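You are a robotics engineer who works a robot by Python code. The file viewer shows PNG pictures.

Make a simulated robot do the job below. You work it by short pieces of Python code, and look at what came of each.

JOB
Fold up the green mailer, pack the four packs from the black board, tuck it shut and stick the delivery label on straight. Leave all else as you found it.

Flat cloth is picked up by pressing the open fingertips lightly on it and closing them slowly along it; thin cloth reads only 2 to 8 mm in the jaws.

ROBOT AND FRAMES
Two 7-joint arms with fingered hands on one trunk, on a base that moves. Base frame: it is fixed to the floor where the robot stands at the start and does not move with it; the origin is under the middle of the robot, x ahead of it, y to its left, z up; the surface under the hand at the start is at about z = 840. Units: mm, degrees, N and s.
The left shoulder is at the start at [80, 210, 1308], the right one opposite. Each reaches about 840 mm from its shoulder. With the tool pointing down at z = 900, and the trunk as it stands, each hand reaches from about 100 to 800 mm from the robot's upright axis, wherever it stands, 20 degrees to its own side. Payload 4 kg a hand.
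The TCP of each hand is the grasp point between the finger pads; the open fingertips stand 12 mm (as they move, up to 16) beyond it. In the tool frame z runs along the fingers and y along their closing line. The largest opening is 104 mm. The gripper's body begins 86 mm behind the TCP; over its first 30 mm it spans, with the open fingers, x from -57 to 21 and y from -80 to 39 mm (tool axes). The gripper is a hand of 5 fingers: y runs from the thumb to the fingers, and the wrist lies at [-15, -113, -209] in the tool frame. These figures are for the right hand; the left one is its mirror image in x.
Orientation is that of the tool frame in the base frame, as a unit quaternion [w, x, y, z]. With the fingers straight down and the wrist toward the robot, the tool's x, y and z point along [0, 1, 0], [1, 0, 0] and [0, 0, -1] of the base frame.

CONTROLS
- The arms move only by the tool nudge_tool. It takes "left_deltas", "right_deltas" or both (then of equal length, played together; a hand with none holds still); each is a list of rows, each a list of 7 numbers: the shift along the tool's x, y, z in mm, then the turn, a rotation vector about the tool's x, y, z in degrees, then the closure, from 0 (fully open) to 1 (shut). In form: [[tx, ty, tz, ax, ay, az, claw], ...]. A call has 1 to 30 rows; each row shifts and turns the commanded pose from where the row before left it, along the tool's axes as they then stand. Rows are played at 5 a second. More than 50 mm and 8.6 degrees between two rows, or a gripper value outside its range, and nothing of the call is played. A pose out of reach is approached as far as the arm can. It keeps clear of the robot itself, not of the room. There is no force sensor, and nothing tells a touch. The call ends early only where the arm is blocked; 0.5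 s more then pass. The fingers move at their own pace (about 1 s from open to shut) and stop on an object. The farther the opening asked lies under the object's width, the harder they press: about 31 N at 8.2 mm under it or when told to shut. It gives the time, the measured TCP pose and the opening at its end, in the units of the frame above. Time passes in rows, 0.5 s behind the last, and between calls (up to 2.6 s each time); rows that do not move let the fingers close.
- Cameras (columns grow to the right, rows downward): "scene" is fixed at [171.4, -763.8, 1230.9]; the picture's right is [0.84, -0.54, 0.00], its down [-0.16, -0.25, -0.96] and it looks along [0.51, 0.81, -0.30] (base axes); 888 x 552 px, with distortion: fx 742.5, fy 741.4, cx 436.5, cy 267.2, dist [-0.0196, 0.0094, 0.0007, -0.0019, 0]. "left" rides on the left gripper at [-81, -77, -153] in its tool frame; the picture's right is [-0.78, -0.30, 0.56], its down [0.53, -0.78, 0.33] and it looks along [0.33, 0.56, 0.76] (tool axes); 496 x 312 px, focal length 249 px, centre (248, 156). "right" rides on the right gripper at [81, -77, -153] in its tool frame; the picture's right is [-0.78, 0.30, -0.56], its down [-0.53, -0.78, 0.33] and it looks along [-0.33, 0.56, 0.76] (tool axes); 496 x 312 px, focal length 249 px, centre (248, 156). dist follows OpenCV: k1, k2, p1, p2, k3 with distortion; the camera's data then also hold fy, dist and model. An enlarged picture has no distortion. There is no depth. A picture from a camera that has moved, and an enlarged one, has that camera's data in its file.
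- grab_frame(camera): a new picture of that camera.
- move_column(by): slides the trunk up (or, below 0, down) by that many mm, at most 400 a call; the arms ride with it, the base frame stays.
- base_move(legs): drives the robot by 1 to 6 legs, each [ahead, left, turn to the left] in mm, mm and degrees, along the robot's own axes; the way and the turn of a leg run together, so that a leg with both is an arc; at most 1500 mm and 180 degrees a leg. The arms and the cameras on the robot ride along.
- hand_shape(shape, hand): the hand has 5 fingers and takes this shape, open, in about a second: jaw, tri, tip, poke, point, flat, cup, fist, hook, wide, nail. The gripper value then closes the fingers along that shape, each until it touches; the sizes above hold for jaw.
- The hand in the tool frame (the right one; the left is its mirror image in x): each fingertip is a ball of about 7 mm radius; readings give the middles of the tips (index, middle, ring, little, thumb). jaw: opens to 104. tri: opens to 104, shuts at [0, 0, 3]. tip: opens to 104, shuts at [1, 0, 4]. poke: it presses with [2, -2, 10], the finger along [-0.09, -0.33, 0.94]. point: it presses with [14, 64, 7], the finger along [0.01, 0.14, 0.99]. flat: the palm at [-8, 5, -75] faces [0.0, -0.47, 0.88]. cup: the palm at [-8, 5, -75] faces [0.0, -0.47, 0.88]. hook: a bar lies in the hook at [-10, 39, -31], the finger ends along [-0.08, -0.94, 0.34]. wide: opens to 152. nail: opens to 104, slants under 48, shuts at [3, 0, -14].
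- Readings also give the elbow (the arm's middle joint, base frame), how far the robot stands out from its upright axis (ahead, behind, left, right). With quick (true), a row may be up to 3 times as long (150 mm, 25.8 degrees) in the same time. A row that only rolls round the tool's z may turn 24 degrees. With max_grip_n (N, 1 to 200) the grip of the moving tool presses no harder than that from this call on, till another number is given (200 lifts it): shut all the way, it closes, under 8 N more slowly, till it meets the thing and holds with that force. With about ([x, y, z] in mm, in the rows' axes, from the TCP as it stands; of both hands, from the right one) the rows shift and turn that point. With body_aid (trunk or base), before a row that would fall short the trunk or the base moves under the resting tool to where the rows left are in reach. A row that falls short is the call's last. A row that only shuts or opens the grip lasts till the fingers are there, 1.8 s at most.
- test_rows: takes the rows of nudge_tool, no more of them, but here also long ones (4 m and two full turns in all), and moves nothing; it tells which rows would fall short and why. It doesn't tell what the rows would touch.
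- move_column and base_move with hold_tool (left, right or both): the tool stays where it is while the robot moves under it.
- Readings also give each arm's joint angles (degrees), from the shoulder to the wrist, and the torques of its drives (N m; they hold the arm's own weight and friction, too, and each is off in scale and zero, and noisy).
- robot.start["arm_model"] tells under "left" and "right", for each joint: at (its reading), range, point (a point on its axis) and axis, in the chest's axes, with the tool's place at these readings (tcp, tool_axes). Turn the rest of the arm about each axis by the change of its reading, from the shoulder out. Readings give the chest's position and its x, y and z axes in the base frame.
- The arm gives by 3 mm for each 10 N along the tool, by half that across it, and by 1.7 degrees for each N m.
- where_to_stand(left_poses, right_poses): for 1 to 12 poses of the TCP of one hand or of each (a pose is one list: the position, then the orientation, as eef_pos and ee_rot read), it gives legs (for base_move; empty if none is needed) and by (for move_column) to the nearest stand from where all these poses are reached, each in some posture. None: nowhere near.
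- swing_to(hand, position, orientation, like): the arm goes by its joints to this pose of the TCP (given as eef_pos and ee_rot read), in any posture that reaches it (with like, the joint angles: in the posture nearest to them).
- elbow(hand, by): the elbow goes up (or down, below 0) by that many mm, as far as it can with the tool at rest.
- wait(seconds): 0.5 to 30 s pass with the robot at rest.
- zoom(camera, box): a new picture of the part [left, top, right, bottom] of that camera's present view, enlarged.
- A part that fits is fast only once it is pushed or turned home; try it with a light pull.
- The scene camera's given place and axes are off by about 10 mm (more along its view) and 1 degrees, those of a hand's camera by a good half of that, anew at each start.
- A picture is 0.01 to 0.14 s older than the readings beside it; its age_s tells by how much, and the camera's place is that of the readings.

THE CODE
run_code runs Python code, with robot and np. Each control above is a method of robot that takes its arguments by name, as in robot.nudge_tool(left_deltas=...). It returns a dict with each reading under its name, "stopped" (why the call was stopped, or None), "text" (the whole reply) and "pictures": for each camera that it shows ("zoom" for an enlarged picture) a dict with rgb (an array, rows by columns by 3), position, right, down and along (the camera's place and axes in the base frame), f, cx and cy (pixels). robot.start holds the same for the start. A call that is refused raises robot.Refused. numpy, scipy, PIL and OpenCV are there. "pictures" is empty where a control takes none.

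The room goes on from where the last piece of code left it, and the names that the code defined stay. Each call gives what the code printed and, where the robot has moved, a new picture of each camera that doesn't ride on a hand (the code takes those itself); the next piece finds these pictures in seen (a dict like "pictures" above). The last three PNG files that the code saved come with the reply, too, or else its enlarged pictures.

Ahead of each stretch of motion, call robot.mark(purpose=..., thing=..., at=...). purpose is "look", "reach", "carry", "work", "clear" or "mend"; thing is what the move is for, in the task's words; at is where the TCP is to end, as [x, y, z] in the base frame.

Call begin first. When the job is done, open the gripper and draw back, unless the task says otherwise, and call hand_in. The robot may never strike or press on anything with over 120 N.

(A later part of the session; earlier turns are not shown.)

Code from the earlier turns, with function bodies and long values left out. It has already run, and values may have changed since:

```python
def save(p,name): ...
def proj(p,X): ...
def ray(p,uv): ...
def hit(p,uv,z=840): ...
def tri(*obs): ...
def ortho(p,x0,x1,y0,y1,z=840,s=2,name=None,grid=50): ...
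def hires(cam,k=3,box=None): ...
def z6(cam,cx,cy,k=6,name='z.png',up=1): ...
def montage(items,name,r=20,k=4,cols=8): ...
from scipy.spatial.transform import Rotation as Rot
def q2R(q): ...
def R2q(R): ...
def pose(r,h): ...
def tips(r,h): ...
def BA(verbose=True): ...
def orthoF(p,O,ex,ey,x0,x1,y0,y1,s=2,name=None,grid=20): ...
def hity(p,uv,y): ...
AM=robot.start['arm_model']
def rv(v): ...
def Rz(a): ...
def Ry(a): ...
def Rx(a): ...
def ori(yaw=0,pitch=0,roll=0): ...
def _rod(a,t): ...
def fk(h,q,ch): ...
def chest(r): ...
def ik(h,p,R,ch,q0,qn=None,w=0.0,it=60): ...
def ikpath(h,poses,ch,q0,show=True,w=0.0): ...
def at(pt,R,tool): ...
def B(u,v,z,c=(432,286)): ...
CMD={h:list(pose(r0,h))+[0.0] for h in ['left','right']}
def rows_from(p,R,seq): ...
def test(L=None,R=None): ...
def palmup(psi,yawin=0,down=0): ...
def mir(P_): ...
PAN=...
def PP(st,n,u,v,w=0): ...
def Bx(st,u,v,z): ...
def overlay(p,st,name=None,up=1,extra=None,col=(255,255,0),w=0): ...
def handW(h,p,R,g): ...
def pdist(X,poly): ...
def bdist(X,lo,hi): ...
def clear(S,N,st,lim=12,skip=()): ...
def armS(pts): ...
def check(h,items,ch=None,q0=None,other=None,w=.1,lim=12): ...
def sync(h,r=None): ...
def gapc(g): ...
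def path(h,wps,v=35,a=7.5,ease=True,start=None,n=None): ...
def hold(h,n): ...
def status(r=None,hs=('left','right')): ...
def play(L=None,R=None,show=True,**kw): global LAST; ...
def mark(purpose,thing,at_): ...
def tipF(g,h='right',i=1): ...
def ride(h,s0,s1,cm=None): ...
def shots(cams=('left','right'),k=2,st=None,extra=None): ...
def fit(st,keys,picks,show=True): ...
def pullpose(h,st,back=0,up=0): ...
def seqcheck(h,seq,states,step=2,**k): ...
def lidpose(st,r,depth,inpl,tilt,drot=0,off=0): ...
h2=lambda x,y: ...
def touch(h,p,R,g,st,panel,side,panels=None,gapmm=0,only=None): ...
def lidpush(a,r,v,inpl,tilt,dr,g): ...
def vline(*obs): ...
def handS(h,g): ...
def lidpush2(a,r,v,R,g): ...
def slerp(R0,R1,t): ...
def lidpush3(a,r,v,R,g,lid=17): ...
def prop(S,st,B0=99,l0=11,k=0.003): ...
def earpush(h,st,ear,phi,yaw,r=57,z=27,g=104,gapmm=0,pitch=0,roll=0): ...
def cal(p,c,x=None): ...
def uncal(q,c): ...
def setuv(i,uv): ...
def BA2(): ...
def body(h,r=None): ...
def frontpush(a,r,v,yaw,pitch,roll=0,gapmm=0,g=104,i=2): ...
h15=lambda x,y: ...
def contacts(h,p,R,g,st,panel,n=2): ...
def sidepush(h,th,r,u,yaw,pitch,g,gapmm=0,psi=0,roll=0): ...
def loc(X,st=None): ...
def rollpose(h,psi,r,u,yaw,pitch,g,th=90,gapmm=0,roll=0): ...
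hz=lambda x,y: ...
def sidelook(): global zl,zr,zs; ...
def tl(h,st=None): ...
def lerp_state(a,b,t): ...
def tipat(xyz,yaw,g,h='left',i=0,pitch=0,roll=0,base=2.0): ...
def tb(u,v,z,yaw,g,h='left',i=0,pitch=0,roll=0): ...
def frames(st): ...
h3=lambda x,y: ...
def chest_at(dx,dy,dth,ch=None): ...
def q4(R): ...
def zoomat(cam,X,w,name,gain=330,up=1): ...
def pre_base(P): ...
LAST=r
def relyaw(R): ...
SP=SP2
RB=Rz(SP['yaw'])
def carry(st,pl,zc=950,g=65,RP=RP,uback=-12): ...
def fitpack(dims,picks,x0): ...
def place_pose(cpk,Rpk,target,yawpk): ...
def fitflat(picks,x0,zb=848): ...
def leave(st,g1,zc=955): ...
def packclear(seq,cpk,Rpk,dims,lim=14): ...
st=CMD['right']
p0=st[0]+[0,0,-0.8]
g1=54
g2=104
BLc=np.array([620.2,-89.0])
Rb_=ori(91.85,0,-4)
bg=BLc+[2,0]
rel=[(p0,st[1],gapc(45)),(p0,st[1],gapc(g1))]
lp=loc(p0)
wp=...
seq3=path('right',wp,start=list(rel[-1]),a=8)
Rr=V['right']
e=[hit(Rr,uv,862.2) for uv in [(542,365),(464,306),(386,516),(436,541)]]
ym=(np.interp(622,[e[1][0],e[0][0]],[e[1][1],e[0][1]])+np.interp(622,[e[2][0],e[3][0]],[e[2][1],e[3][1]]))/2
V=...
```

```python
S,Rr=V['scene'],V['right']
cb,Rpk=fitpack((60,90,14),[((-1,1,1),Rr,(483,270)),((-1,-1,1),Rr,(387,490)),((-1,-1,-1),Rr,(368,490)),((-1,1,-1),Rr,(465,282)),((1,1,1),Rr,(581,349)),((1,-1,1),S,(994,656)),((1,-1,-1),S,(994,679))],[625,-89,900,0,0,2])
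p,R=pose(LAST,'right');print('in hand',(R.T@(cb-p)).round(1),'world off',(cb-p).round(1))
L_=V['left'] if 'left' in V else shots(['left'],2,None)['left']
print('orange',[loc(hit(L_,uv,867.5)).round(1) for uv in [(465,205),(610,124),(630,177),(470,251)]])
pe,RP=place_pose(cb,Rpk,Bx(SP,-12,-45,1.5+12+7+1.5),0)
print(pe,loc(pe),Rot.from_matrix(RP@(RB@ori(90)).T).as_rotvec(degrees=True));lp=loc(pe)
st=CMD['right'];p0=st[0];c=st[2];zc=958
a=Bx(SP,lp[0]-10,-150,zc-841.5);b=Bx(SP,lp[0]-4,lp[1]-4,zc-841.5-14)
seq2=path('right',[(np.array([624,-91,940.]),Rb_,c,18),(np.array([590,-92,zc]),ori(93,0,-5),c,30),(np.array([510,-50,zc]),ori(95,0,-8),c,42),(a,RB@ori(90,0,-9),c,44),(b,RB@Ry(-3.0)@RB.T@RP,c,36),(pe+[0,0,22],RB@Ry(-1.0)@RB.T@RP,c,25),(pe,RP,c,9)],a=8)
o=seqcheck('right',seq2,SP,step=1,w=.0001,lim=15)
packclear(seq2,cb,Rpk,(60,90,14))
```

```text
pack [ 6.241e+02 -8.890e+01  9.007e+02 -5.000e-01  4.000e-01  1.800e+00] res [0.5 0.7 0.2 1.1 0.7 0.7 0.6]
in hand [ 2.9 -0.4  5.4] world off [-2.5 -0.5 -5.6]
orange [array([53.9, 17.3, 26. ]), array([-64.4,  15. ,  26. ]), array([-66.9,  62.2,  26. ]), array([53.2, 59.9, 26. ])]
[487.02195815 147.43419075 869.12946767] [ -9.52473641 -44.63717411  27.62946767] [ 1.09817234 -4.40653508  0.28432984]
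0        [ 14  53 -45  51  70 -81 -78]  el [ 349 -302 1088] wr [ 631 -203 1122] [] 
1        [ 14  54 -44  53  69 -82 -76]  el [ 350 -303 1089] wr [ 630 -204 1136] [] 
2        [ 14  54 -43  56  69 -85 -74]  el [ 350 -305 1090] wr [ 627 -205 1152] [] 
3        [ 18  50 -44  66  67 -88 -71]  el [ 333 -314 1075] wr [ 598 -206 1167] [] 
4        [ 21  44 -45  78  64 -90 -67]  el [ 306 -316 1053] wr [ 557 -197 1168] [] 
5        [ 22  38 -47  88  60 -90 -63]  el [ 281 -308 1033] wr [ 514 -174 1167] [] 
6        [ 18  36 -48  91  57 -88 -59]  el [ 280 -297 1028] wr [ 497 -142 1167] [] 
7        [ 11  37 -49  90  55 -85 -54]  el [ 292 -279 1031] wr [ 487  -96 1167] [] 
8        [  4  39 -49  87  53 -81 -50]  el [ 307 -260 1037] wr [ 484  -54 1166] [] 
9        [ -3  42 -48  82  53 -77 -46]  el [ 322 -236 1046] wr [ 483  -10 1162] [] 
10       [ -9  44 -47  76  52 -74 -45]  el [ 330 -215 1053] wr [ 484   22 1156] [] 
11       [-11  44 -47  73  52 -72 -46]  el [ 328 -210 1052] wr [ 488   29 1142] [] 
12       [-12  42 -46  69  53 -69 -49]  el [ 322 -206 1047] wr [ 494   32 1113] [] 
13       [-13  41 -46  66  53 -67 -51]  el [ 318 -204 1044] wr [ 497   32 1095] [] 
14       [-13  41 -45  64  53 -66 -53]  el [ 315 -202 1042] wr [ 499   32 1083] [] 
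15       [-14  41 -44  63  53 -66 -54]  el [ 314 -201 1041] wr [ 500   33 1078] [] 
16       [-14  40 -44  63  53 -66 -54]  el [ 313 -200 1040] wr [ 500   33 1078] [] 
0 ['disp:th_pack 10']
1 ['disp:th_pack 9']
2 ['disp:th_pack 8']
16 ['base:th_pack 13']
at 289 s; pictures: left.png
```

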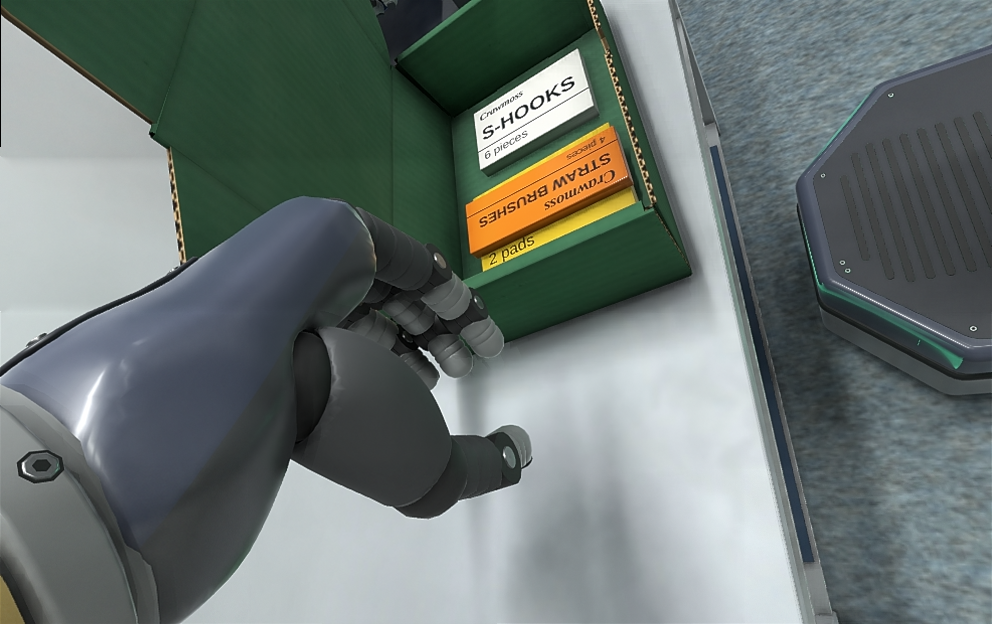

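```python
pe,RP=place_pose(cb,Rpk,Bx(SP,-10,-47.5,1.5+12+7+1.5),0);lp=loc(pe)
a=Bx(SP,lp[0]-10,-150,zc-841.5);b=Bx(SP,lp[0]-4,lp[1]-2,zc-841.5-12)
seq2=path('right',[(np.array([627,-90,940.]),Rb_,c,18),(np.array([592,-92,zc]),ori(93,0,-5),c,30),(np.array([510,-50,zc]),ori(95,0,-8),c,42),(a,RB@ori(90,0,-9),c,44),(b,RB@Ry(-3.0)@RB.T@RP,c,34),(pe+[0,0,22],RB@Ry(-1.0)@RB.T@RP,c,22),(pe,RP,c,9)],a=8)
for i,(p_,R_,c_) in enumerate(seq2):
    S_,N_=handW('right',p_,R_,90);cl=clear(S_,N_,SP,12)
    if cl: print(i,cl)
mark('carry','blue pack (descaler)',pe)
r=play(R=seq2)
V=shots(['left','right'],2,None)
```

```text
12 ['Rs:th_tip 10', 'Ri:th_tip 9']
13 ['FR:th_tip 11', 'Rs:th 12', 'Ri:th_tip 8']
14 ['FR:th_tip 11', 'Ri:th_tip 8']
15 ['FR:th_tip 11', 'Ri:th_tip 8']
16 ['FR:th_tip 11', 'Ri:th_tip 8']
17 ['FR:th_tip 11', 'Ri:th_tip 8']
rows 18 t 293.2 chest [64.4, -7.2, 1278.5] 
right pos [489.9 146.3 868.6] err [ 0.6  1.1 -0.5] rot err [ 0.1 -0.2  0.1] gap 84.8 q [-9.0, 43.1, -54.3, 63.7, 58.8, -62.7, -51.4] el [324.8, -215.8, 1051.6]
   tips [[6.0, 50.2, 4.3], [-11.4, 49.7, 4.1], [-26.7, 50.2, 0.2], [-43.2, 45.6, -14.2], [0.0, -50.7, 2.7]] tq [1.33, 11.33, 3.05, 5.58, 0.62, 0.61, -0.07]
at 293 s; pictures: scene, left.png, right.png
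```

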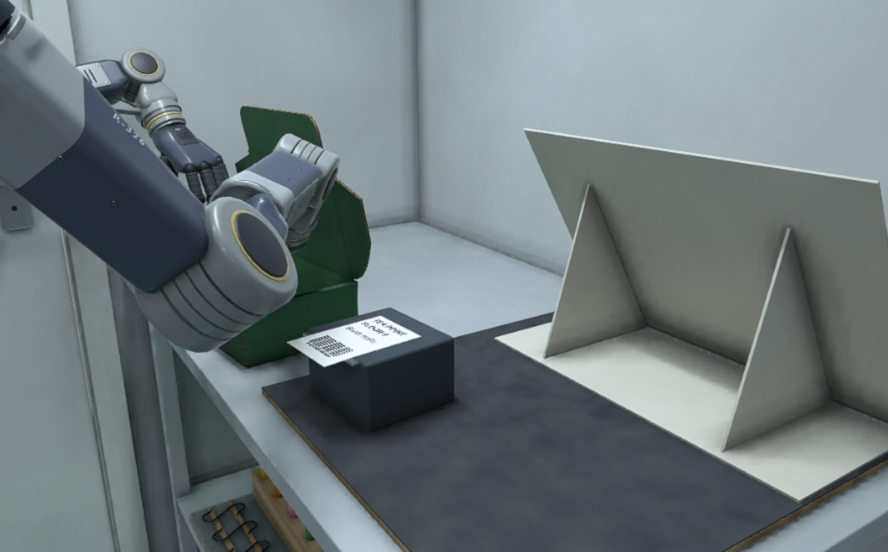

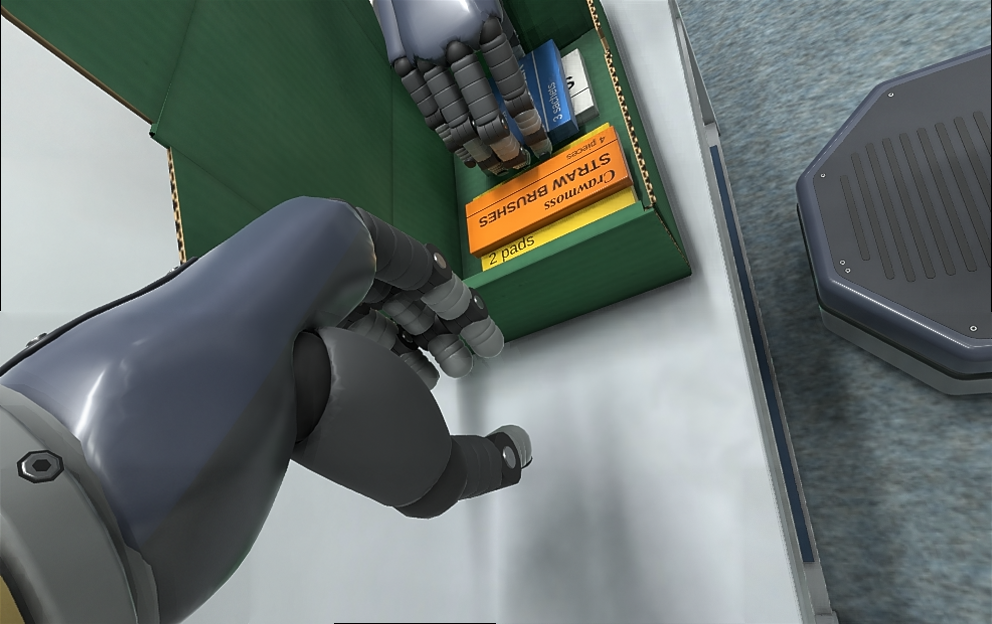

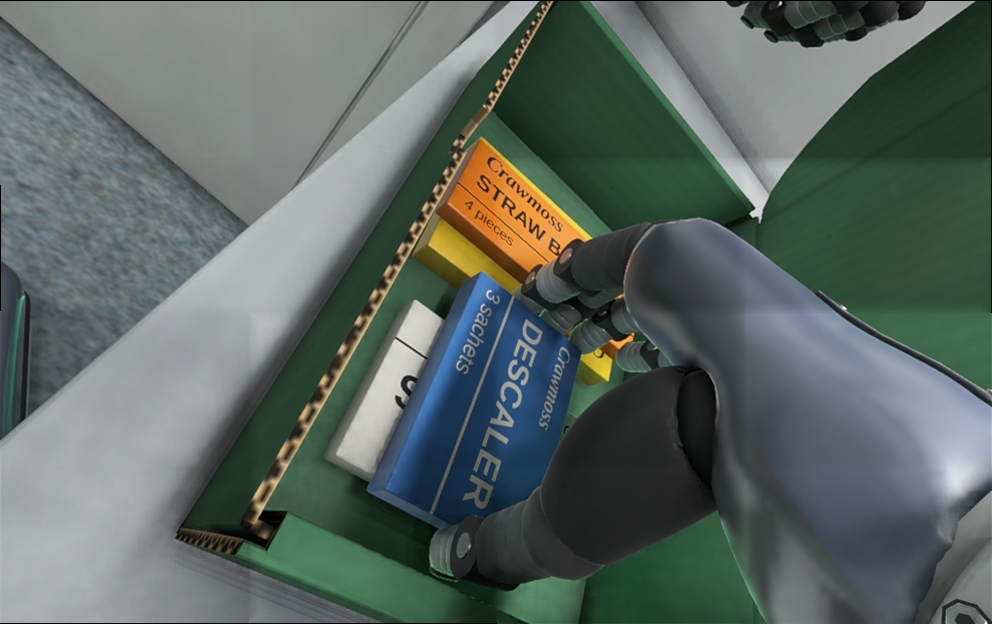

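```python
for n in ['lid','WR','WL','T','B','F','Ro','Rs','Ri']: print(n,PAN[n])
for g in (30,60,90,104):
    S_,N_=handS('right',g)
    print(g,[(n,np.round(s,0).astype(int).tolist()) for s,n in zip(S_,N_) if n[:3] in('idx',)])
print(AM['left']['rg'],AM['right']['rg'])
```

```text
lid ('B', (152, 0), (0, -1), [(152, -112.5), (152, 112.5), (307, 112.5), (307, -112.5)])
WR ('lid', (0, -112), (-1, 0), [(154.5, -112), (299.5, -112), (277.5, -176), (220, -176), (190, -160), (170, -144), (160, -131)])
WL ('lid', (0, 112), (1, 0), [(160, 131), (170, 144), (190, 160), (220, 176), (277.5, 176), (299.5, 112), (154.5, 112)])
T ('lid', (307, 0), (0, -1), [(307, -107), (307, 107), (354, 107), (368, 101), (374, 87), (374, -87), (368, -101), (354, -107)])
B ('base', (79, 0), (0, -1), [(79, -120.5), (79, 120.5), (152, 120.5), (152, -120.5)])
F ('base', (-79, 0), (0, 1), [(-79, -120.5), (-79, 120.5), (-152, 120.5), (-152, 11), (-141, 0), (-152, -11), (-152, -120.5)])
Ro ('base', (0, -123), (-1, 0), [(-80.5, -123), (80.5, -123), (80.5, -197), (-80.5, -197)])
Rs ('Ro', (0, -197), (-1, 0), [(-76.5, -197), (76.5, -197), (76.5, -203), (-76.5, -203)])
Ri ('Rs', (0, -203), (-1, 0), [(-76.5, -203), (76.5, -203), (73, -273.6), (56, -273.6), (55, -277), (27, -277), (26, -273.6), (-26, -273.6), (-27, -277), (-55, -277), (-56, -273.6), (-73, -273.6)])
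30 [('idx', [7, 27, -80, 10]), ('idx', [7, 30, -71, 10]), ('idx', [7, 33, -63, 10]), ('idx', [7, 35, -54, 9]), ('idx', [7, 38, -46, 9]), ('idx', [6, 41, -37, 9]), ('idx', [6, 41, -37, 9]), ('idx', [6, 38, -30, 9]), ('idx', [6, 35, -24, 8]), ('idx', [6, 32, -17, 8]), ('idx', [6, 28, -10, 8]), ('idx', [6, 25, -3, 8]), ('idx_tip', [6, 22, 4, 7])]
60 [('idx', [7, 27, -80, 10]), ('idx', [7, 31, -72, 10]), ('idx', [7, 35, -64, 10]), ('idx', [7, 40, -56, 9]), ('idx', [7, 44, -48, 9]), ('idx', [6, 48, -40, 9]), ('idx', [6, 48, -40, 9]), ('idx', [6, 46, -33, 9]), ('idx', [6, 44, -26, 8]), ('idx', [6, 42, -18, 8]), ('idx', [6, 41, -11, 8]), ('idx', [6, 39, -4, 8]), ('idx_tip', [6, 37, 4, 7])]
90 [('idx', [7, 27, -80, 10]), ('idx', [7, 32, -72, 10]), ('idx', [7, 36, -65, 10]), ('idx', [7, 41, -57, 9]), ('idx', [7, 46, -49, 9]), ('idx', [6, 50, -41, 9]), ('idx', [6, 50, -41, 9]), ('idx', [6, 51, -34, 9]), ('idx', [6, 51, -26, 8]), ('idx', [6, 51, -19, 8]), ('idx', [6, 51, -11, 8]), ('idx', [6, 52, -4, 8]), ('idx_tip', [6, 52, 4, 7])]
104 [('idx', [7, 27, -80, 10]), ('idx', [7, 31, -72, 10]), ('idx', [7, 35, -64, 10]), ('idx', [7, 39, -56, 9]), ('idx', [7, 44, -48, 9]), ('idx', [6, 48, -40, 9]), ('idx', [6, 48, -40, 9]), ('idx', [6, 50, -33, 9]), ('idx', [6, 51, -26, 8]), ('idx', [6, 53, -18, 8]), ('idx', [6, 55, -11, 8]), ('idx', [6, 57, -4, 8]), ('idx_tip', [6, 59, 4, 7])]
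[[-107.  107.]
 [ -66.  124.]
 [-147.  147.]
 [   2.  147.]
 [-164.  164.]
 [-115.  115.]
 [-172.  172.]] [[-107.  107.]
 [ -66.  124.]
 [-147.  147.]
 [   2.  147.]
 [-164.  164.]
 [-115.  115.]
 [-172.  172.]]
at 293 s; pictures: none, as the robot has not moved
```

```python
V=shots(['left','right'],2,None)
def toolray(h,pic,uv,xs):
    p,R=pose(LAST,h);o=R.T@(pic['position']-p);d=R.T@ray(pic,uv)
    return o+d*(xs-o[0])/d[0]
zl=zoomat('left',pose(LAST,'left')[0]+pose(LAST,'left')[1]@np.array([-10,30,-25]),130,'a.png',up=2)
zr=zoomat('right',pose(LAST,'right')[0]+pose(LAST,'right')[1]@np.array([10,50,-25]),130,'b.png',up=2)
for xs in (13,15):
    print('L',[toolray('left',V['left'],uv,-xs).round(1) for uv in [(437,261),(476,303)]])
    print('R',[toolray('right',V['right'],uv,xs).round(1) for uv in [(565,258),(528,287)]])
print(LAST['left_fingertips'],LAST['right_fingertips'])
```

```text
L [array([-13. ,  47.2, -27.9]), array([-13. ,  35.3,  -7.7])]
R [array([ 13. ,  49.4, -29.9]), array([13. , 45.2, -8.7])]
L [array([-15. ,  43.4, -31.6]), array([-15. ,  31.9, -11.9])]
R [array([ 15. ,  45.8, -33.3]), array([ 15. ,  41.8, -12.7])]
[[-6.1, 21.9, 3.4], [12.0, 22.3, 3.7], [27.3, 22.1, 0.4], [43.3, 23.7, -11.9], [0.0, -22.9, 3.1]] [[6.0, 50.2, 4.3], [-11.4, 49.7, 4.1], [-26.7, 50.2, 0.2], [-43.2, 45.6, -14.2], [0.0, -50.7, 2.7]]
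at 293 s; pictures: right.png, a.png, b.png
```

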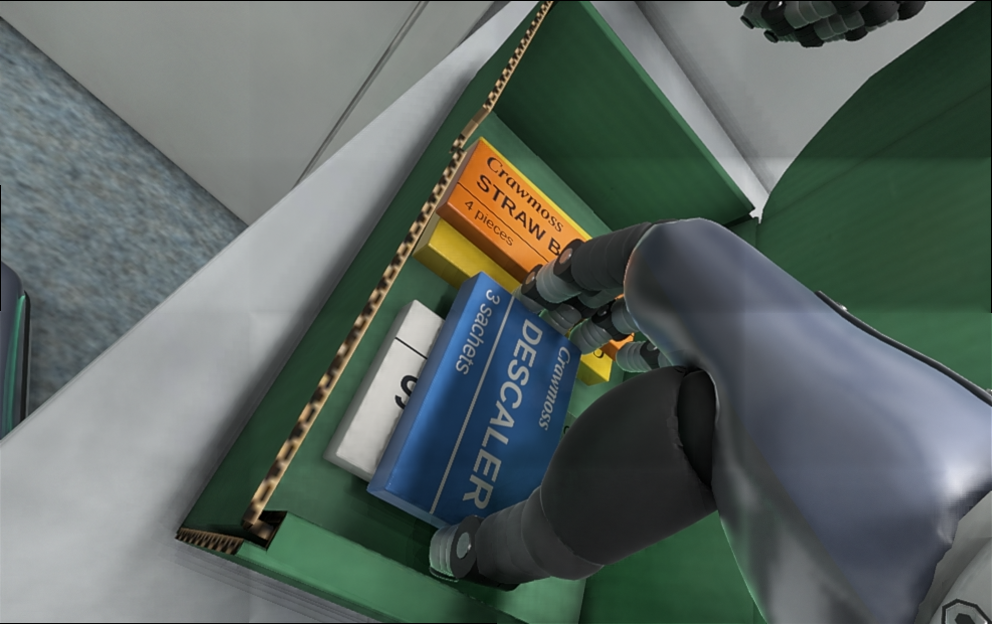

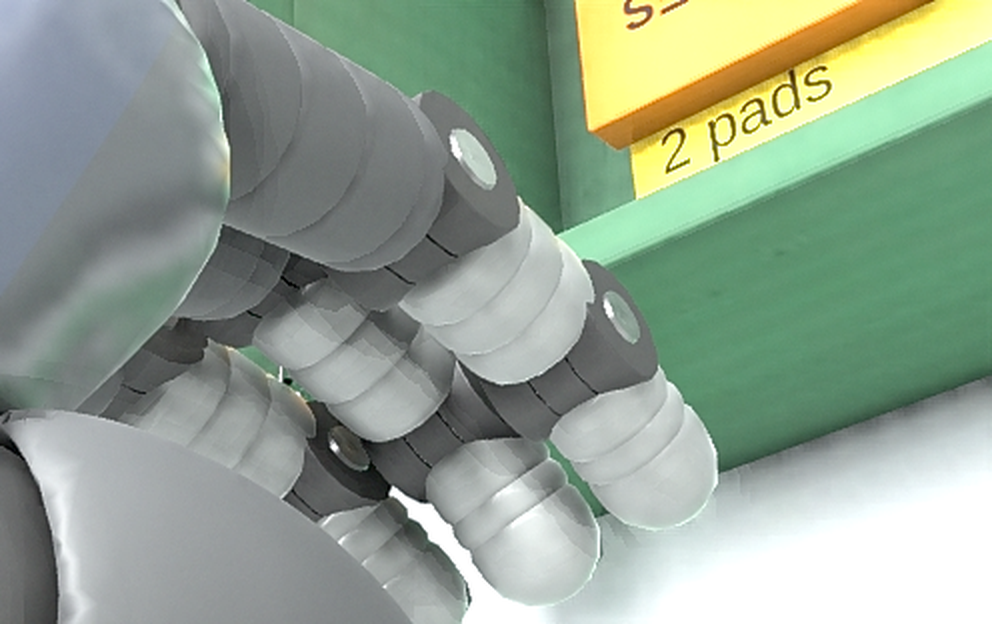

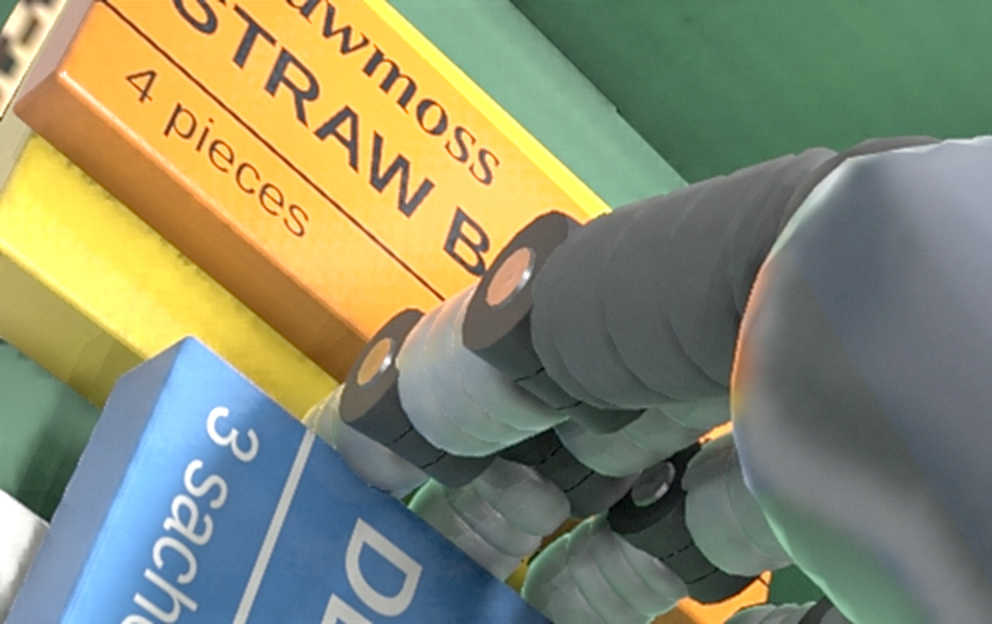

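```python
S=shots(['scene'],2,None)['scene']
def tr(p,R,pic,uv,xs):
    o=R.T@(pic['position']-p);d=R.T@ray(pic,uv);return (o+d*(xs-o[0])/d[0]).round(1)
pa,Ra=np.array([543.6,-405.2,891.]),ori(115.6,0,-9)
pb,Rb=np.array([541.4,-381.1,901.9]),ori(113.4,0,-9)
for xs in (13,15):
    print('g94 idx',[tr(pa,Ra,S,uv,xs) for uv in [(1052,899),(1045,943)]],'tip',tr(pa,Ra,S,(1048,962),5.8),'mid',[tr(pa,Ra,S,uv,xs-17) for uv in [(1032,849),(1030,905)]])
    print('g71 idx',[tr(pb,Rb,S,uv,xs) for uv in [(1011,845),(1015,891)]],'mid',tr(pb,Rb,S,(998,802),xs-17))
pc,Rc=np.array([619.1,-222.6,881.8]),ori(2.1,0,-4)
print('g64 lit',[tr(pc,Rc,S,uv,-51) for uv in [(1172,692),(1165,742)]],'idx',[tr(pc,Rc,S,uv,-2) for uv in [(1107,687),(1100,725)]])
zs=zoomat('scene',pose(LAST,'left')[0]+[0,-20,30],110,'a.png',gain=400)
```

```text
g94 idx [array([ 13. ,  49.7, -32.5]), array([13. , 53.8, -9.9])] tip [ 5.8 56.8  6.3] mid [array([ -4. ,  66.1, -38.9]), array([ -4. ,  68.6, -10.6])]
g71 idx [array([ 13. ,  49.2, -33.1]), array([ 13. ,  48.9, -10.9])] mid [ -4.   64.2 -37.9]
g94 idx [array([ 15. ,  48.7, -34.3]), array([ 15. ,  52.7, -11.8])] tip [ 5.8 56.8  6.3] mid [array([ -2. ,  65. , -40.6]), array([ -2. ,  67.5, -12.5])]
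g71 idx [array([ 15. ,  47.9, -34.9]), array([ 15. ,  47.7, -12.8])] mid [ -2.   63.  -39.5]
g64 lit [array([-51. ,  38.9, -48.3]), array([-51. ,  34.1, -23.8])] idx [array([ -2.,  42., -37.]), array([ -2. ,  36.8, -17.6])]
at 293 s; pictures: scene.png, a.png
```

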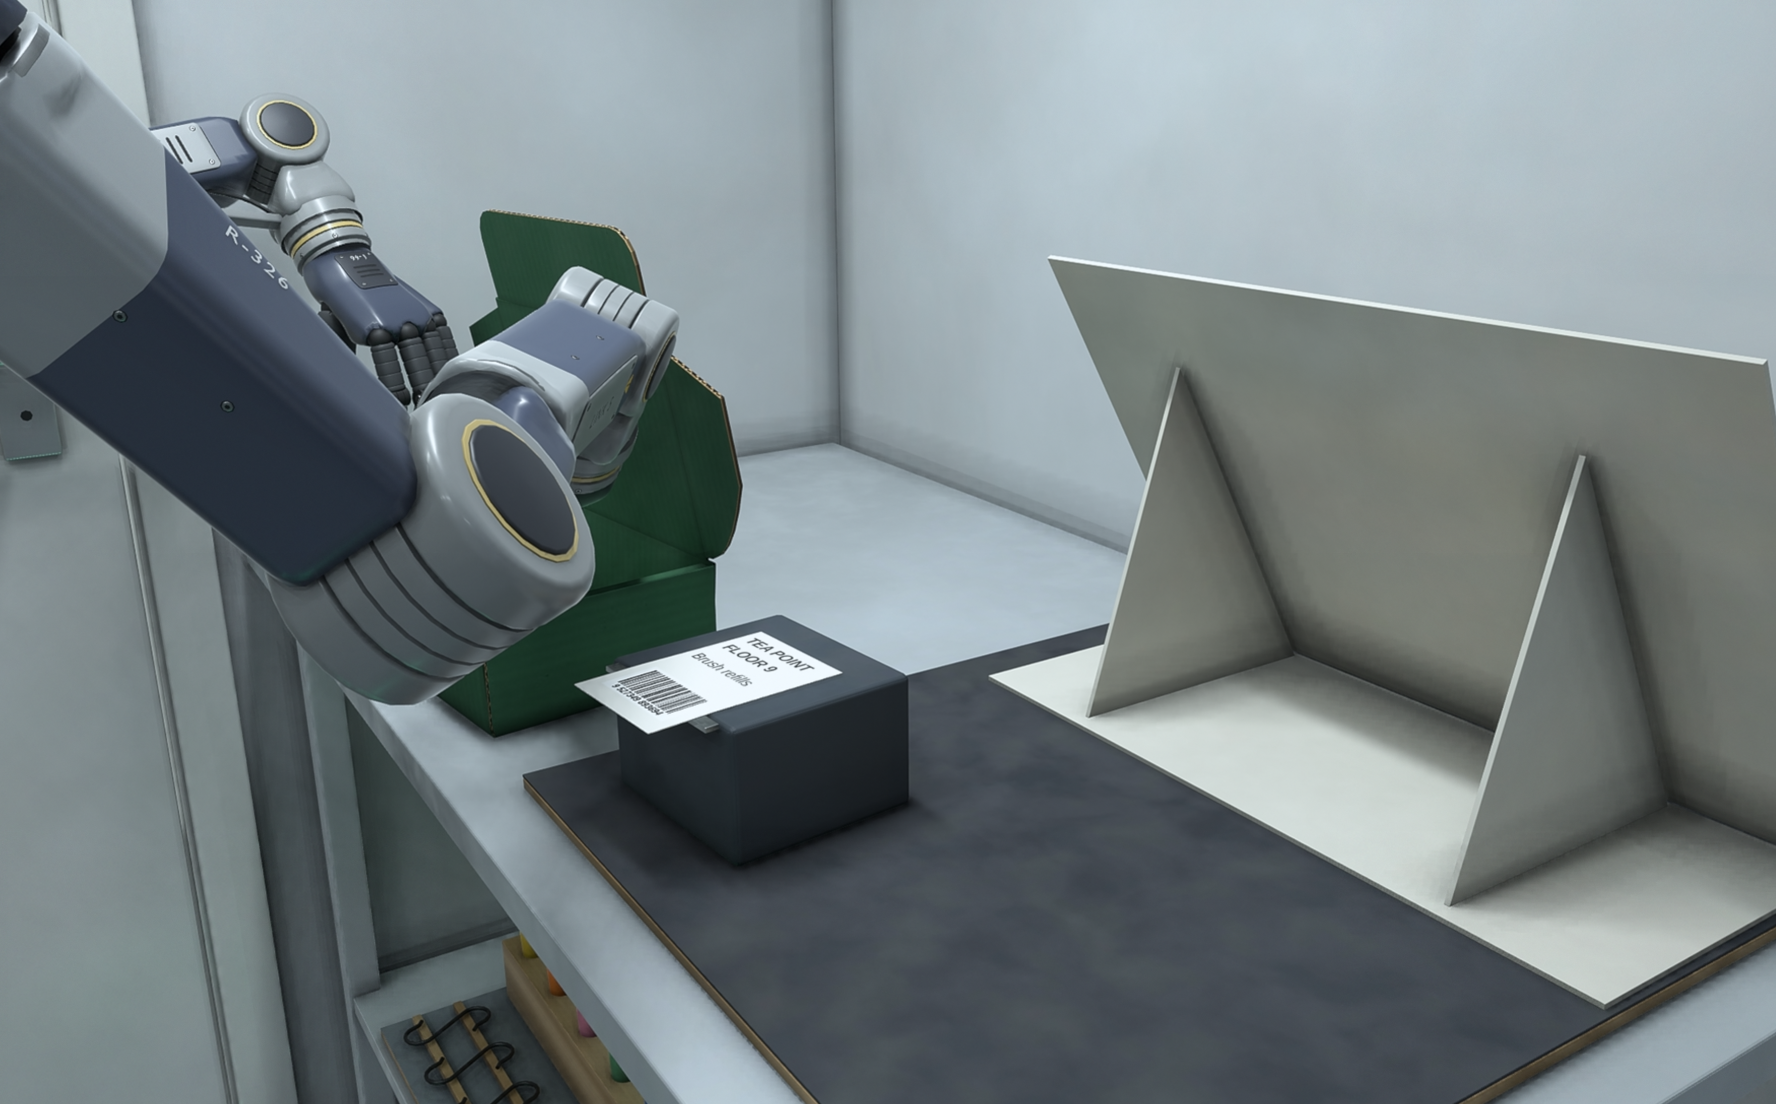

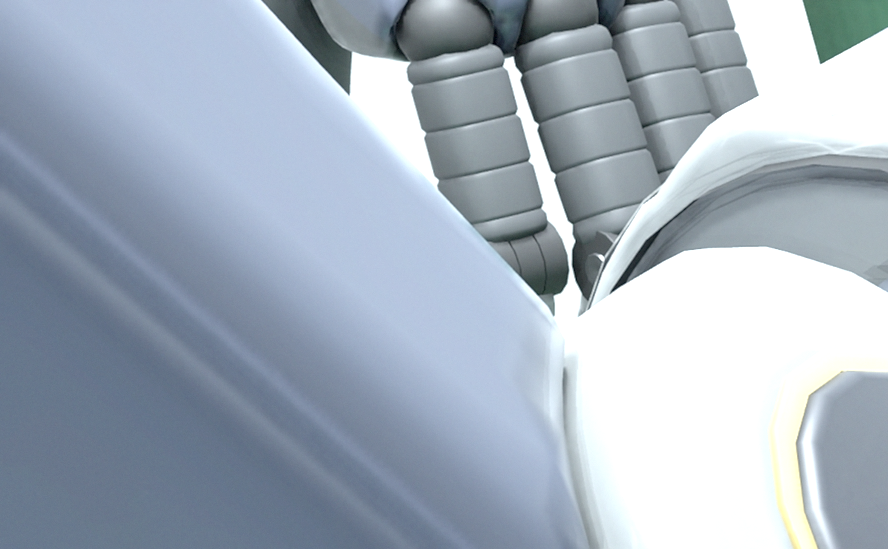

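```python
def mir(h,x): return np.array(x,float)*([1,1,1] if h=='right' else [-1,1,1])
KN={'idx':[(7,30,-72),(6,45.3,-30),(6,33.6,-10),(6,22,3.5)],'mid':[(-10,33,-78),(-11,58,-35),(-11,42,-8),(-11,22.3,3.7)],'ring':[(-27,28,-80),(-27.5,50,-37),(-27.5,38,-12),(-27.3,22,0.4)],'lit':[(-45,20,-84),(-44,37,-47),(-43,32,-24),(-43.3,23.7,-12)]}
def knS(h):
    S=[];N=[]
    for n,P_ in KN.items():
        for j in range(3):
            for s in np.linspace(0,1,6): S.append(np.r_[mir(h,np.array(P_[j])*(1-s)+np.array(P_[j+1])*s),8 if j<2 else 7.2]);N.append(n+str(j))
    return np.array(S),N
def wingpose(h,st,d,s,psi=92,pitch=0,roll=-12,back=0):
    sg=1 if h=='right' else -1;n='WR' if h=='right' else 'WL'
    M=PP(st,n,152+s,-sg*(112+d),-(1.5+8+back));R=Rz(st['yaw'])@ori(sg*psi,pitch,sg*roll)
    return M-R@mir(h,KN['mid'][1]),R,gapc(30)
def kclear(h,p,R,st,panels):
    S,N=knS(h);X=S[:,:3]@R.T+p;T=frames(st);out={}
    for n in panels:
        d=pdist((X-T[n][1])@T[n][0],PAN[n][3])-S[:,3]
        for f in KN: out[n,f]=min(x for x,m in zip(d,N) if m.startswith(f))
    return out
for W in (0,10,20,30,40,50,60,70,80,90):
    st=dict(SP,WR=W,WL=W);row=[]
    for d in (58,55,52,49,46,43):
        p,R,c=wingpose('right',st,d,100);k=kclear('right',p,R,st,['WR']);row.append(f"d{d}: i{k['WR','idx']:.1f} m{k['WR','mid']:.1f}")
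    print(W,' | '.join(row))
```

```text
0 d58: i1.0 m-0.2 | d55: i-1.1 m-0.4 | d52: i-2.4 m-0.5 | d49: i-2.7 m-0.7 | d46: i-2.9 m-0.7 | d43: i-3.1 m-0.7
10 d58: i2.3 m-0.0 | d55: i-0.5 m-0.0 | d52: i-3.2 m0.0 | d49: i-5.0 m0.0 | d46: i-5.7 m-0.0 | d43: i-6.3 m-0.0
20 d58: i4.1 m-0.0 | d55: i1.1 m-0.0 | d52: i-1.9 m0.0 | d49: i-4.9 m-0.0 | d46: i-7.9 m0.0 | d43: i-8.0 m-0.0
30 d58: i5.7 m-0.0 | d55: i2.7 m0.0 | d52: i-0.3 m-0.0 | d49: i-3.3 m0.0 | d46: i-6.3 m-0.0 | d43: i-7.6 m0.0
40 d58: i7.2 m-0.0 | d55: i4.3 m-0.0 | d52: i1.5 m-0.0 | d49: i-1.1 m-0.0 | d46: i-3.2 m-0.0 | d43: i-4.1 m-0.0
50 d58: i8.9 m-0.0 | d55: i6.3 m-0.0 | d52: i3.8 m-0.0 | d49: i1.7 m0.0 | d46: i0.2 m-0.0 | d43: i-0.4 m-0.0
60 d58: i10.6 m-0.0 | d55: i8.3 m-0.0 | d52: i6.3 m-0.0 | d49: i4.7 m-0.0 | d46: i3.6 m0.0 | d43: i3.3 m-0.0
70 d58: i12.4 m0.0 | d55: i10.4 m-0.0 | d52: i8.8 m0.0 | d49: i7.6 m-0.0 | d46: i7.0 m-0.0 | d43: i6.8 m-0.0
80 d58: i14.0 m0.0 | d55: i12.5 m-0.0 | d52: i11.3 m0.0 | d49: i10.5 m-0.0 | d46: i10.2 m-0.0 | d43: i10.2 m0.0
90 d58: i15.7 m-0.0 | d55: i14.5 m-0.0 | d52: i13.7 m0.0 | d49: i13.3 m-0.0 | d46: i13.2 m-0.0 | d43: i13.2 m0.0
at 293 s; pictures: none, as the robot has not moved
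```

```python
PSI=78
for W in (0,10,20,30,40,50,60,70,80,90):
    st=dict(SP,WR=W,WL=W);row=[]
    for d in (58,55,52,49,46,43):
        p,R,c=wingpose('right',st,d,100,PSI);k=kclear('right',p,R,st,['WR']);row.append(f"d{d}: i{k['WR','idx']:.1f} r{k['WR','ring']:.0f}")
    print(W,' | '.join(row))
DW=lambda W: np.interp(W,[0,10,20,30,40,50,60,70,95],[54,54,53.5,52.5,51,49.5,48,47,45])
def wingplan(h,st0,s=105):
    out=[]
    for W,dl,ro in [(0,0,-12),(15,0,-12),(30,0,-12),(50,0,-12),(70,0,-12),(92,0,-12),(93,12,-20),(93,25,-28),(93,37,-35)]:
        st=dict(st0,WR=W,WL=W,lid=st0['lid']+dl);p,R,c=wingpose(h,st,DW(W),s,PSI,0,ro);out.append((f'W{W}l{dl}',p,R,30,st))
    return out
for h in ('right','left'):
    it=wingplan(h,SP)
    o=check(h,it,w=.0001,lim=8)
    print([x[1].round(0).tolist() for x in it])
```

```text
0 d58: i0.7 r15 | d55: i0.1 r14 | d52: i0.1 r13 | d49: i0.1 r12 | d46: i0.1 r12 | d43: i0.1 r11
10 d58: i0.9 r16 | d55: i-0.9 r16 | d52: i-1.7 r16 | d49: i-1.8 r15 | d46: i-1.8 r15 | d43: i-1.9 r15
20 d58: i1.9 r17 | d55: i-0.7 r17 | d52: i-3.0 r17 | d49: i-4.2 r17 | d46: i-4.6 r17 | d43: i-5.1 r17
30 d58: i3.6 r18 | d55: i0.6 r18 | d52: i-2.4 r18 | d49: i-5.3 r18 | d46: i-7.0 r18 | d43: i-7.9 r18
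40 d58: i5.3 r18 | d55: i2.3 r18 | d52: i-0.7 r18 | d49: i-3.7 r18 | d46: i-6.7 r18 | d43: i-8.0 r18
50 d58: i6.8 r18 | d55: i3.9 r18 | d52: i1.0 r18 | d49: i-1.8 r18 | d46: i-4.3 r18 | d43: i-5.3 r18
60 d58: i8.4 r17 | d55: i5.7 r17 | d52: i3.2 r17 | d49: i0.9 r17 | d46: i-0.9 r17 | d43: i-1.6 r17
70 d58: i10.2 r15 | d55: i7.8 r15 | d52: i5.6 r15 | d49: i3.8 r15 | d46: i2.6 r15 | d43: i2.1 r15
80 d58: i11.9 r13 | d55: i9.9 r13 | d52: i8.1 r13 | d49: i6.8 r13 | d46: i5.9 r13 | d43: i5.7 r13
90 d58: i13.6 r11 | d55: i11.9 r11 | d52: i10.6 r11 | d49: i9.7 r11 | d46: i9.2 r11 | d43: i9.2 r11
W0l0     [ 15  46 -49  83  57 -79 -51]  el [ 324 -300 1062] wr [ 537 -131 1190] ['WR:mid -0'] 
W15l0    [ 17  44 -49  86  55 -80 -50]  el [ 313 -301 1053] wr [ 523 -133 1188] ['WR:idx 0'] 
W30l0    [ 17  41 -50  89  53 -81 -49]  el [ 304 -300 1045] wr [ 509 -131 1185] ['WR:idx 1'] 
W50l0    [ 16  39 -50  92  51 -81 -47]  el [ 296 -295 1039] wr [ 494 -121 1183] ['WR:idx 2'] 
W70l0    [ 15  38 -50  93  49 -81 -45]  el [ 294 -289 1035] wr [ 484 -108 1181] ['WR:idx 6'] 
W92l0    [ 12  38 -50  93  48 -80 -43]  el [ 296 -281 1034] wr [ 477  -92 1180] [] 
W93l12   [ 16  29 -55 101  37 -76 -46]  el [ 255 -281 1011] wr [ 436  -91 1159] [] 
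W93l25   [ 21  18 -59 105  26 -69 -53]  el [ 201 -271  991] wr [ 398  -91 1129] [] 
W93l37   [ 27   6 -62 106  17 -61 -64]  el [ 141 -247  980] wr [ 369  -90 1097] [] 
[[576.0, -21.0, 983.0], [562.0, -23.0, 980.0], [548.0, -20.0, 978.0], [534.0, -11.0, 975.0], [523.0, 2.0, 974.0], [516.0, 19.0, 973.0], [503.0, 17.0, 957.0], [493.0, 15.0, 937.0], [487.0, 13.0, 917.0]]
W0l0     [-96 -61 111  75  92 -87 -88]  el [ 173  457 1127] wr [ 460  518 1191] ['WL:mid -0'] 
W15l0    [-93 -60 110  77  92 -87 -88]  el [ 160  455 1121] wr [ 446  517 1188] ['WL:idx 0'] 
W30l0    [-91 -58 110  81  91 -87 -88]  el [ 147  451 1115] wr [ 434  512 1186] ['WL:idx 1'] 
W50l0    [-88 -57 108  85  90 -87 -86]  el [ 135  446 1108] wr [ 421  499 1183] ['WL:idx 2'] 
W70l0    [-86 -55 107  89  89 -87 -84]  el [ 128  440 1102] wr [ 414  484 1181] ['WL:idx 6'] 
W92l0    [-85 -54 106  92  88 -86 -81]  el [ 125  436 1096] wr [ 412  466 1181] [] 
W93l12   [-76 -47 102  99  83 -82 -89]  el [  88  406 1070] wr [ 371  456 1159] [] 
W93l25   [-64 -39  95 103  79 -79 -99]  el [  58  363 1045] wr [ 334  447 1129] [] 
W93l37   [ -52  -33   88  104   76  -75 -111]  el [  40  320 1027] wr [ 307  440 1097] [] 
[[524.0, 420.0, 983.0], [510.0, 419.0, 980.0], [497.0, 413.0, 978.0], [485.0, 401.0, 975.0], [478.0, 386.0, 974.0], [475.0, 368.0, 973.0], [462.0, 367.0, 957.0], [451.0, 367.0, 937.0], [445.0, 367.0, 917.0]]
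at 293 s; pictures: none, as the robot has not moved
```

```python
PIT=-5
def pre(h,out=27,back=3):
    sg=1 if h=='right' else -1
    p,R,c=wingpose(h,SP,54,105,PSI,PIT,-12,back);return p+RB@[0,-sg*out,0],R,c
st=CMD['right'];p0=st[0]+[0,0,-0.8];g1=96;lp=loc(p0)
rel=[(p0,st[1],gapc(90)),(p0,st[1],gapc(g1))]
pR=pre('right');pL=pre('left');print(loc(pR[0]),loc(pL[0]))
lr=loc(pR[0])
wp=[(p0+[0,0,14],st[1],gapc(g1),10),(Bx(SP,lp[0]-3,lp[1]+1,88),RB@ori(90,0,-8),gapc(88),30),(Bx(SP,lp[0]-8,-110,122),RB@ori(84,-2,-11),gapc(52),36),(Bx(SP,-4,-215,134),RB@ori(79,-4,-12),gapc(30),36),(Bx(SP,25,lr[1]-3,139),pR[1],gapc(30),26),(pR[0],pR[1],pR[2],16)]
seqR=path('right',wp,start=list(rel[-1]))
ll=loc(pL[0]);l0=loc(CMD['left'][0]);print(l0)
seqL=path('left',[(Bx(SP,l0[0]+8,ll[1]-12,128),RB@ori(-77,-4,9),gapc(30),14),(Bx(SP,30,ll[1]+2,137),pL[1],gapc(30),14),(pL[0],pL[1],pL[2],10)])
def kscan(h,seq,st,panels=('WR','WL','lid','T','Rs','Ls'),lim=10):
    for i,(p_,R_,c_) in enumerate(seq):
        k=kclear(h,p_,R_,st,panels);m=min(k,key=k.get)
        if k[m]<lim: print(h,i,m,round(k[m],1))
o=seqcheck('right',seqR,SP,step=2,w=.0001,lim=10);kscan('right',seqR[3:],SP)
o=seqcheck('left',seqL,SP,step=2,w=.0001,lim=14);kscan('left',seqL,SP)
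print(len(seqR),len(seqL))
```

```text
[  60.0839868  -251.55209806  146.89093603] [ 60.0839868  251.55209806 146.89093603]
[ -8.02537314 205.4763497  117.4       ]
0        [-10  43 -53  63  59 -63 -52]  el [ 329 -214 1052] wr [ 502   30 1078] ['FR:th_tip 8', 'Ri:th_tip 5'] 
2        [ -9  44 -53  67  57 -66 -49]  el [ 332 -215 1055] wr [ 499   30 1104] ['FR:th_tip 9', 'Ri:th_tip 6'] 
4        [ -6  45 -53  79  51 -72 -41]  el [ 335 -227 1057] wr [ 477   18 1156] [] 
6        [  6  40 -53  92  47 -80 -38]  el [ 312 -264 1042] wr [ 463  -44 1180] [] 
8        [ 15  38 -52  97  47 -85 -43]  el [ 292 -290 1034] wr [ 470 -104 1188] [] 
10       [ 20  40 -49  94  50 -88 -48]  el [ 294 -304 1040] wr [ 496 -144 1195] [] 
12       [ 17  44 -46  87  52 -87 -51]  el [ 315 -303 1055] wr [ 526 -147 1201] [] 
14       [ 15  47 -45  83  52 -86 -51]  el [ 327 -297 1063] wr [ 541 -142 1205] [] 
0        [-89 -58 106  81  91 -92 -81]  el [ 139  450 1114] wr [ 428  508 1171] ['handle:fore 27'] 
2        [-86 -59 107  83  89 -90 -85]  el [ 128  451 1116] wr [ 415  514 1182] ['handle:fore 26', 'frame:fore 33'] 
4        [-87 -60 108  82  89 -89 -88]  el [ 132  454 1122] wr [ 416  523 1190] ['wall:fore 31', 'handle:fore 26', 'frame:fore 25'] 
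6        [-91 -62 110  77  89 -88 -89]  el [ 151  460 1130] wr [ 436  528 1197] ['wall:fore 26', 'handle:fore 26', 'frame:fore 23'] 
8        [-95 -63 111  74  90 -87 -89]  el [ 167  464 1138] wr [ 453  530 1202] ['wall:fore 24', 'handle:fore 28', 'frame:fore 28'] 
10       [-97 -64 112  73  90 -87 -89]  el [ 176  464 1140] wr [ 462  530 1205] ['wall:fore 24', 'handle:fore 30', 'frame:fore 28'] 
left 8 ('WL', 'mid') 10.0
15 11
at 293 s; pictures: none, as the robot has not moved
```

```python
mark('clear','blue pack (descaler)',seqR[3][0])
r=play(R=rel+seqR[:4],show=False)
mark('reach','mailer lid wings',seqR[-1][0])
r=play(L=seqL,R=seqR[4:],max_grip_n=200)
V=shots(['scene','left','right'],2,SP)
```

```text
rows 11 t 298.2 chest [64.4, -6.8, 1280.4] 
left pos [520.7 447.9 987. ] err [-0.7 -1.8 -1.4] rot err [-0.   0.2 -0. ] gap 31.2 q [-96.8, -62.5, 113.5, 72.9, 87.8, -88.8, -88.6] el [174.3, 458.8, 1135.0]
   tips [[-6.1, 21.9, 3.4], [12.0, 22.3, 3.7], [27.3, 22.1, 0.4], [43.3, 23.7, -11.9], [0.0, -22.9, 3.1]] tq [-1.22, -13.63, 4.38, 3.71, 0.77, 0.16, 0.01]
right pos [579.4 -51.1 989.1] err [-1.  -1.2  0.7] rot err [ 0.  -0.1  0. ] gap 29.6 q [17.8, 48.7, -50.7, 83.6, 55.5, -83.4, -49.4] el [328.3, -311.7, 1071.8]
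   tips [[5.8, 22.0, 3.0], [-11.7, 22.0, 3.9], [-27.9, 21.8, -1.0], [-42.5, 24.6, -12.1], [0.1, -23.2, 2.8]] tq [1.3, 10.84, 3.07, 4.44, 0.33, 0.71, -0.05]
at 298 s; pictures: scene, scene.png, left.png, right.png
```

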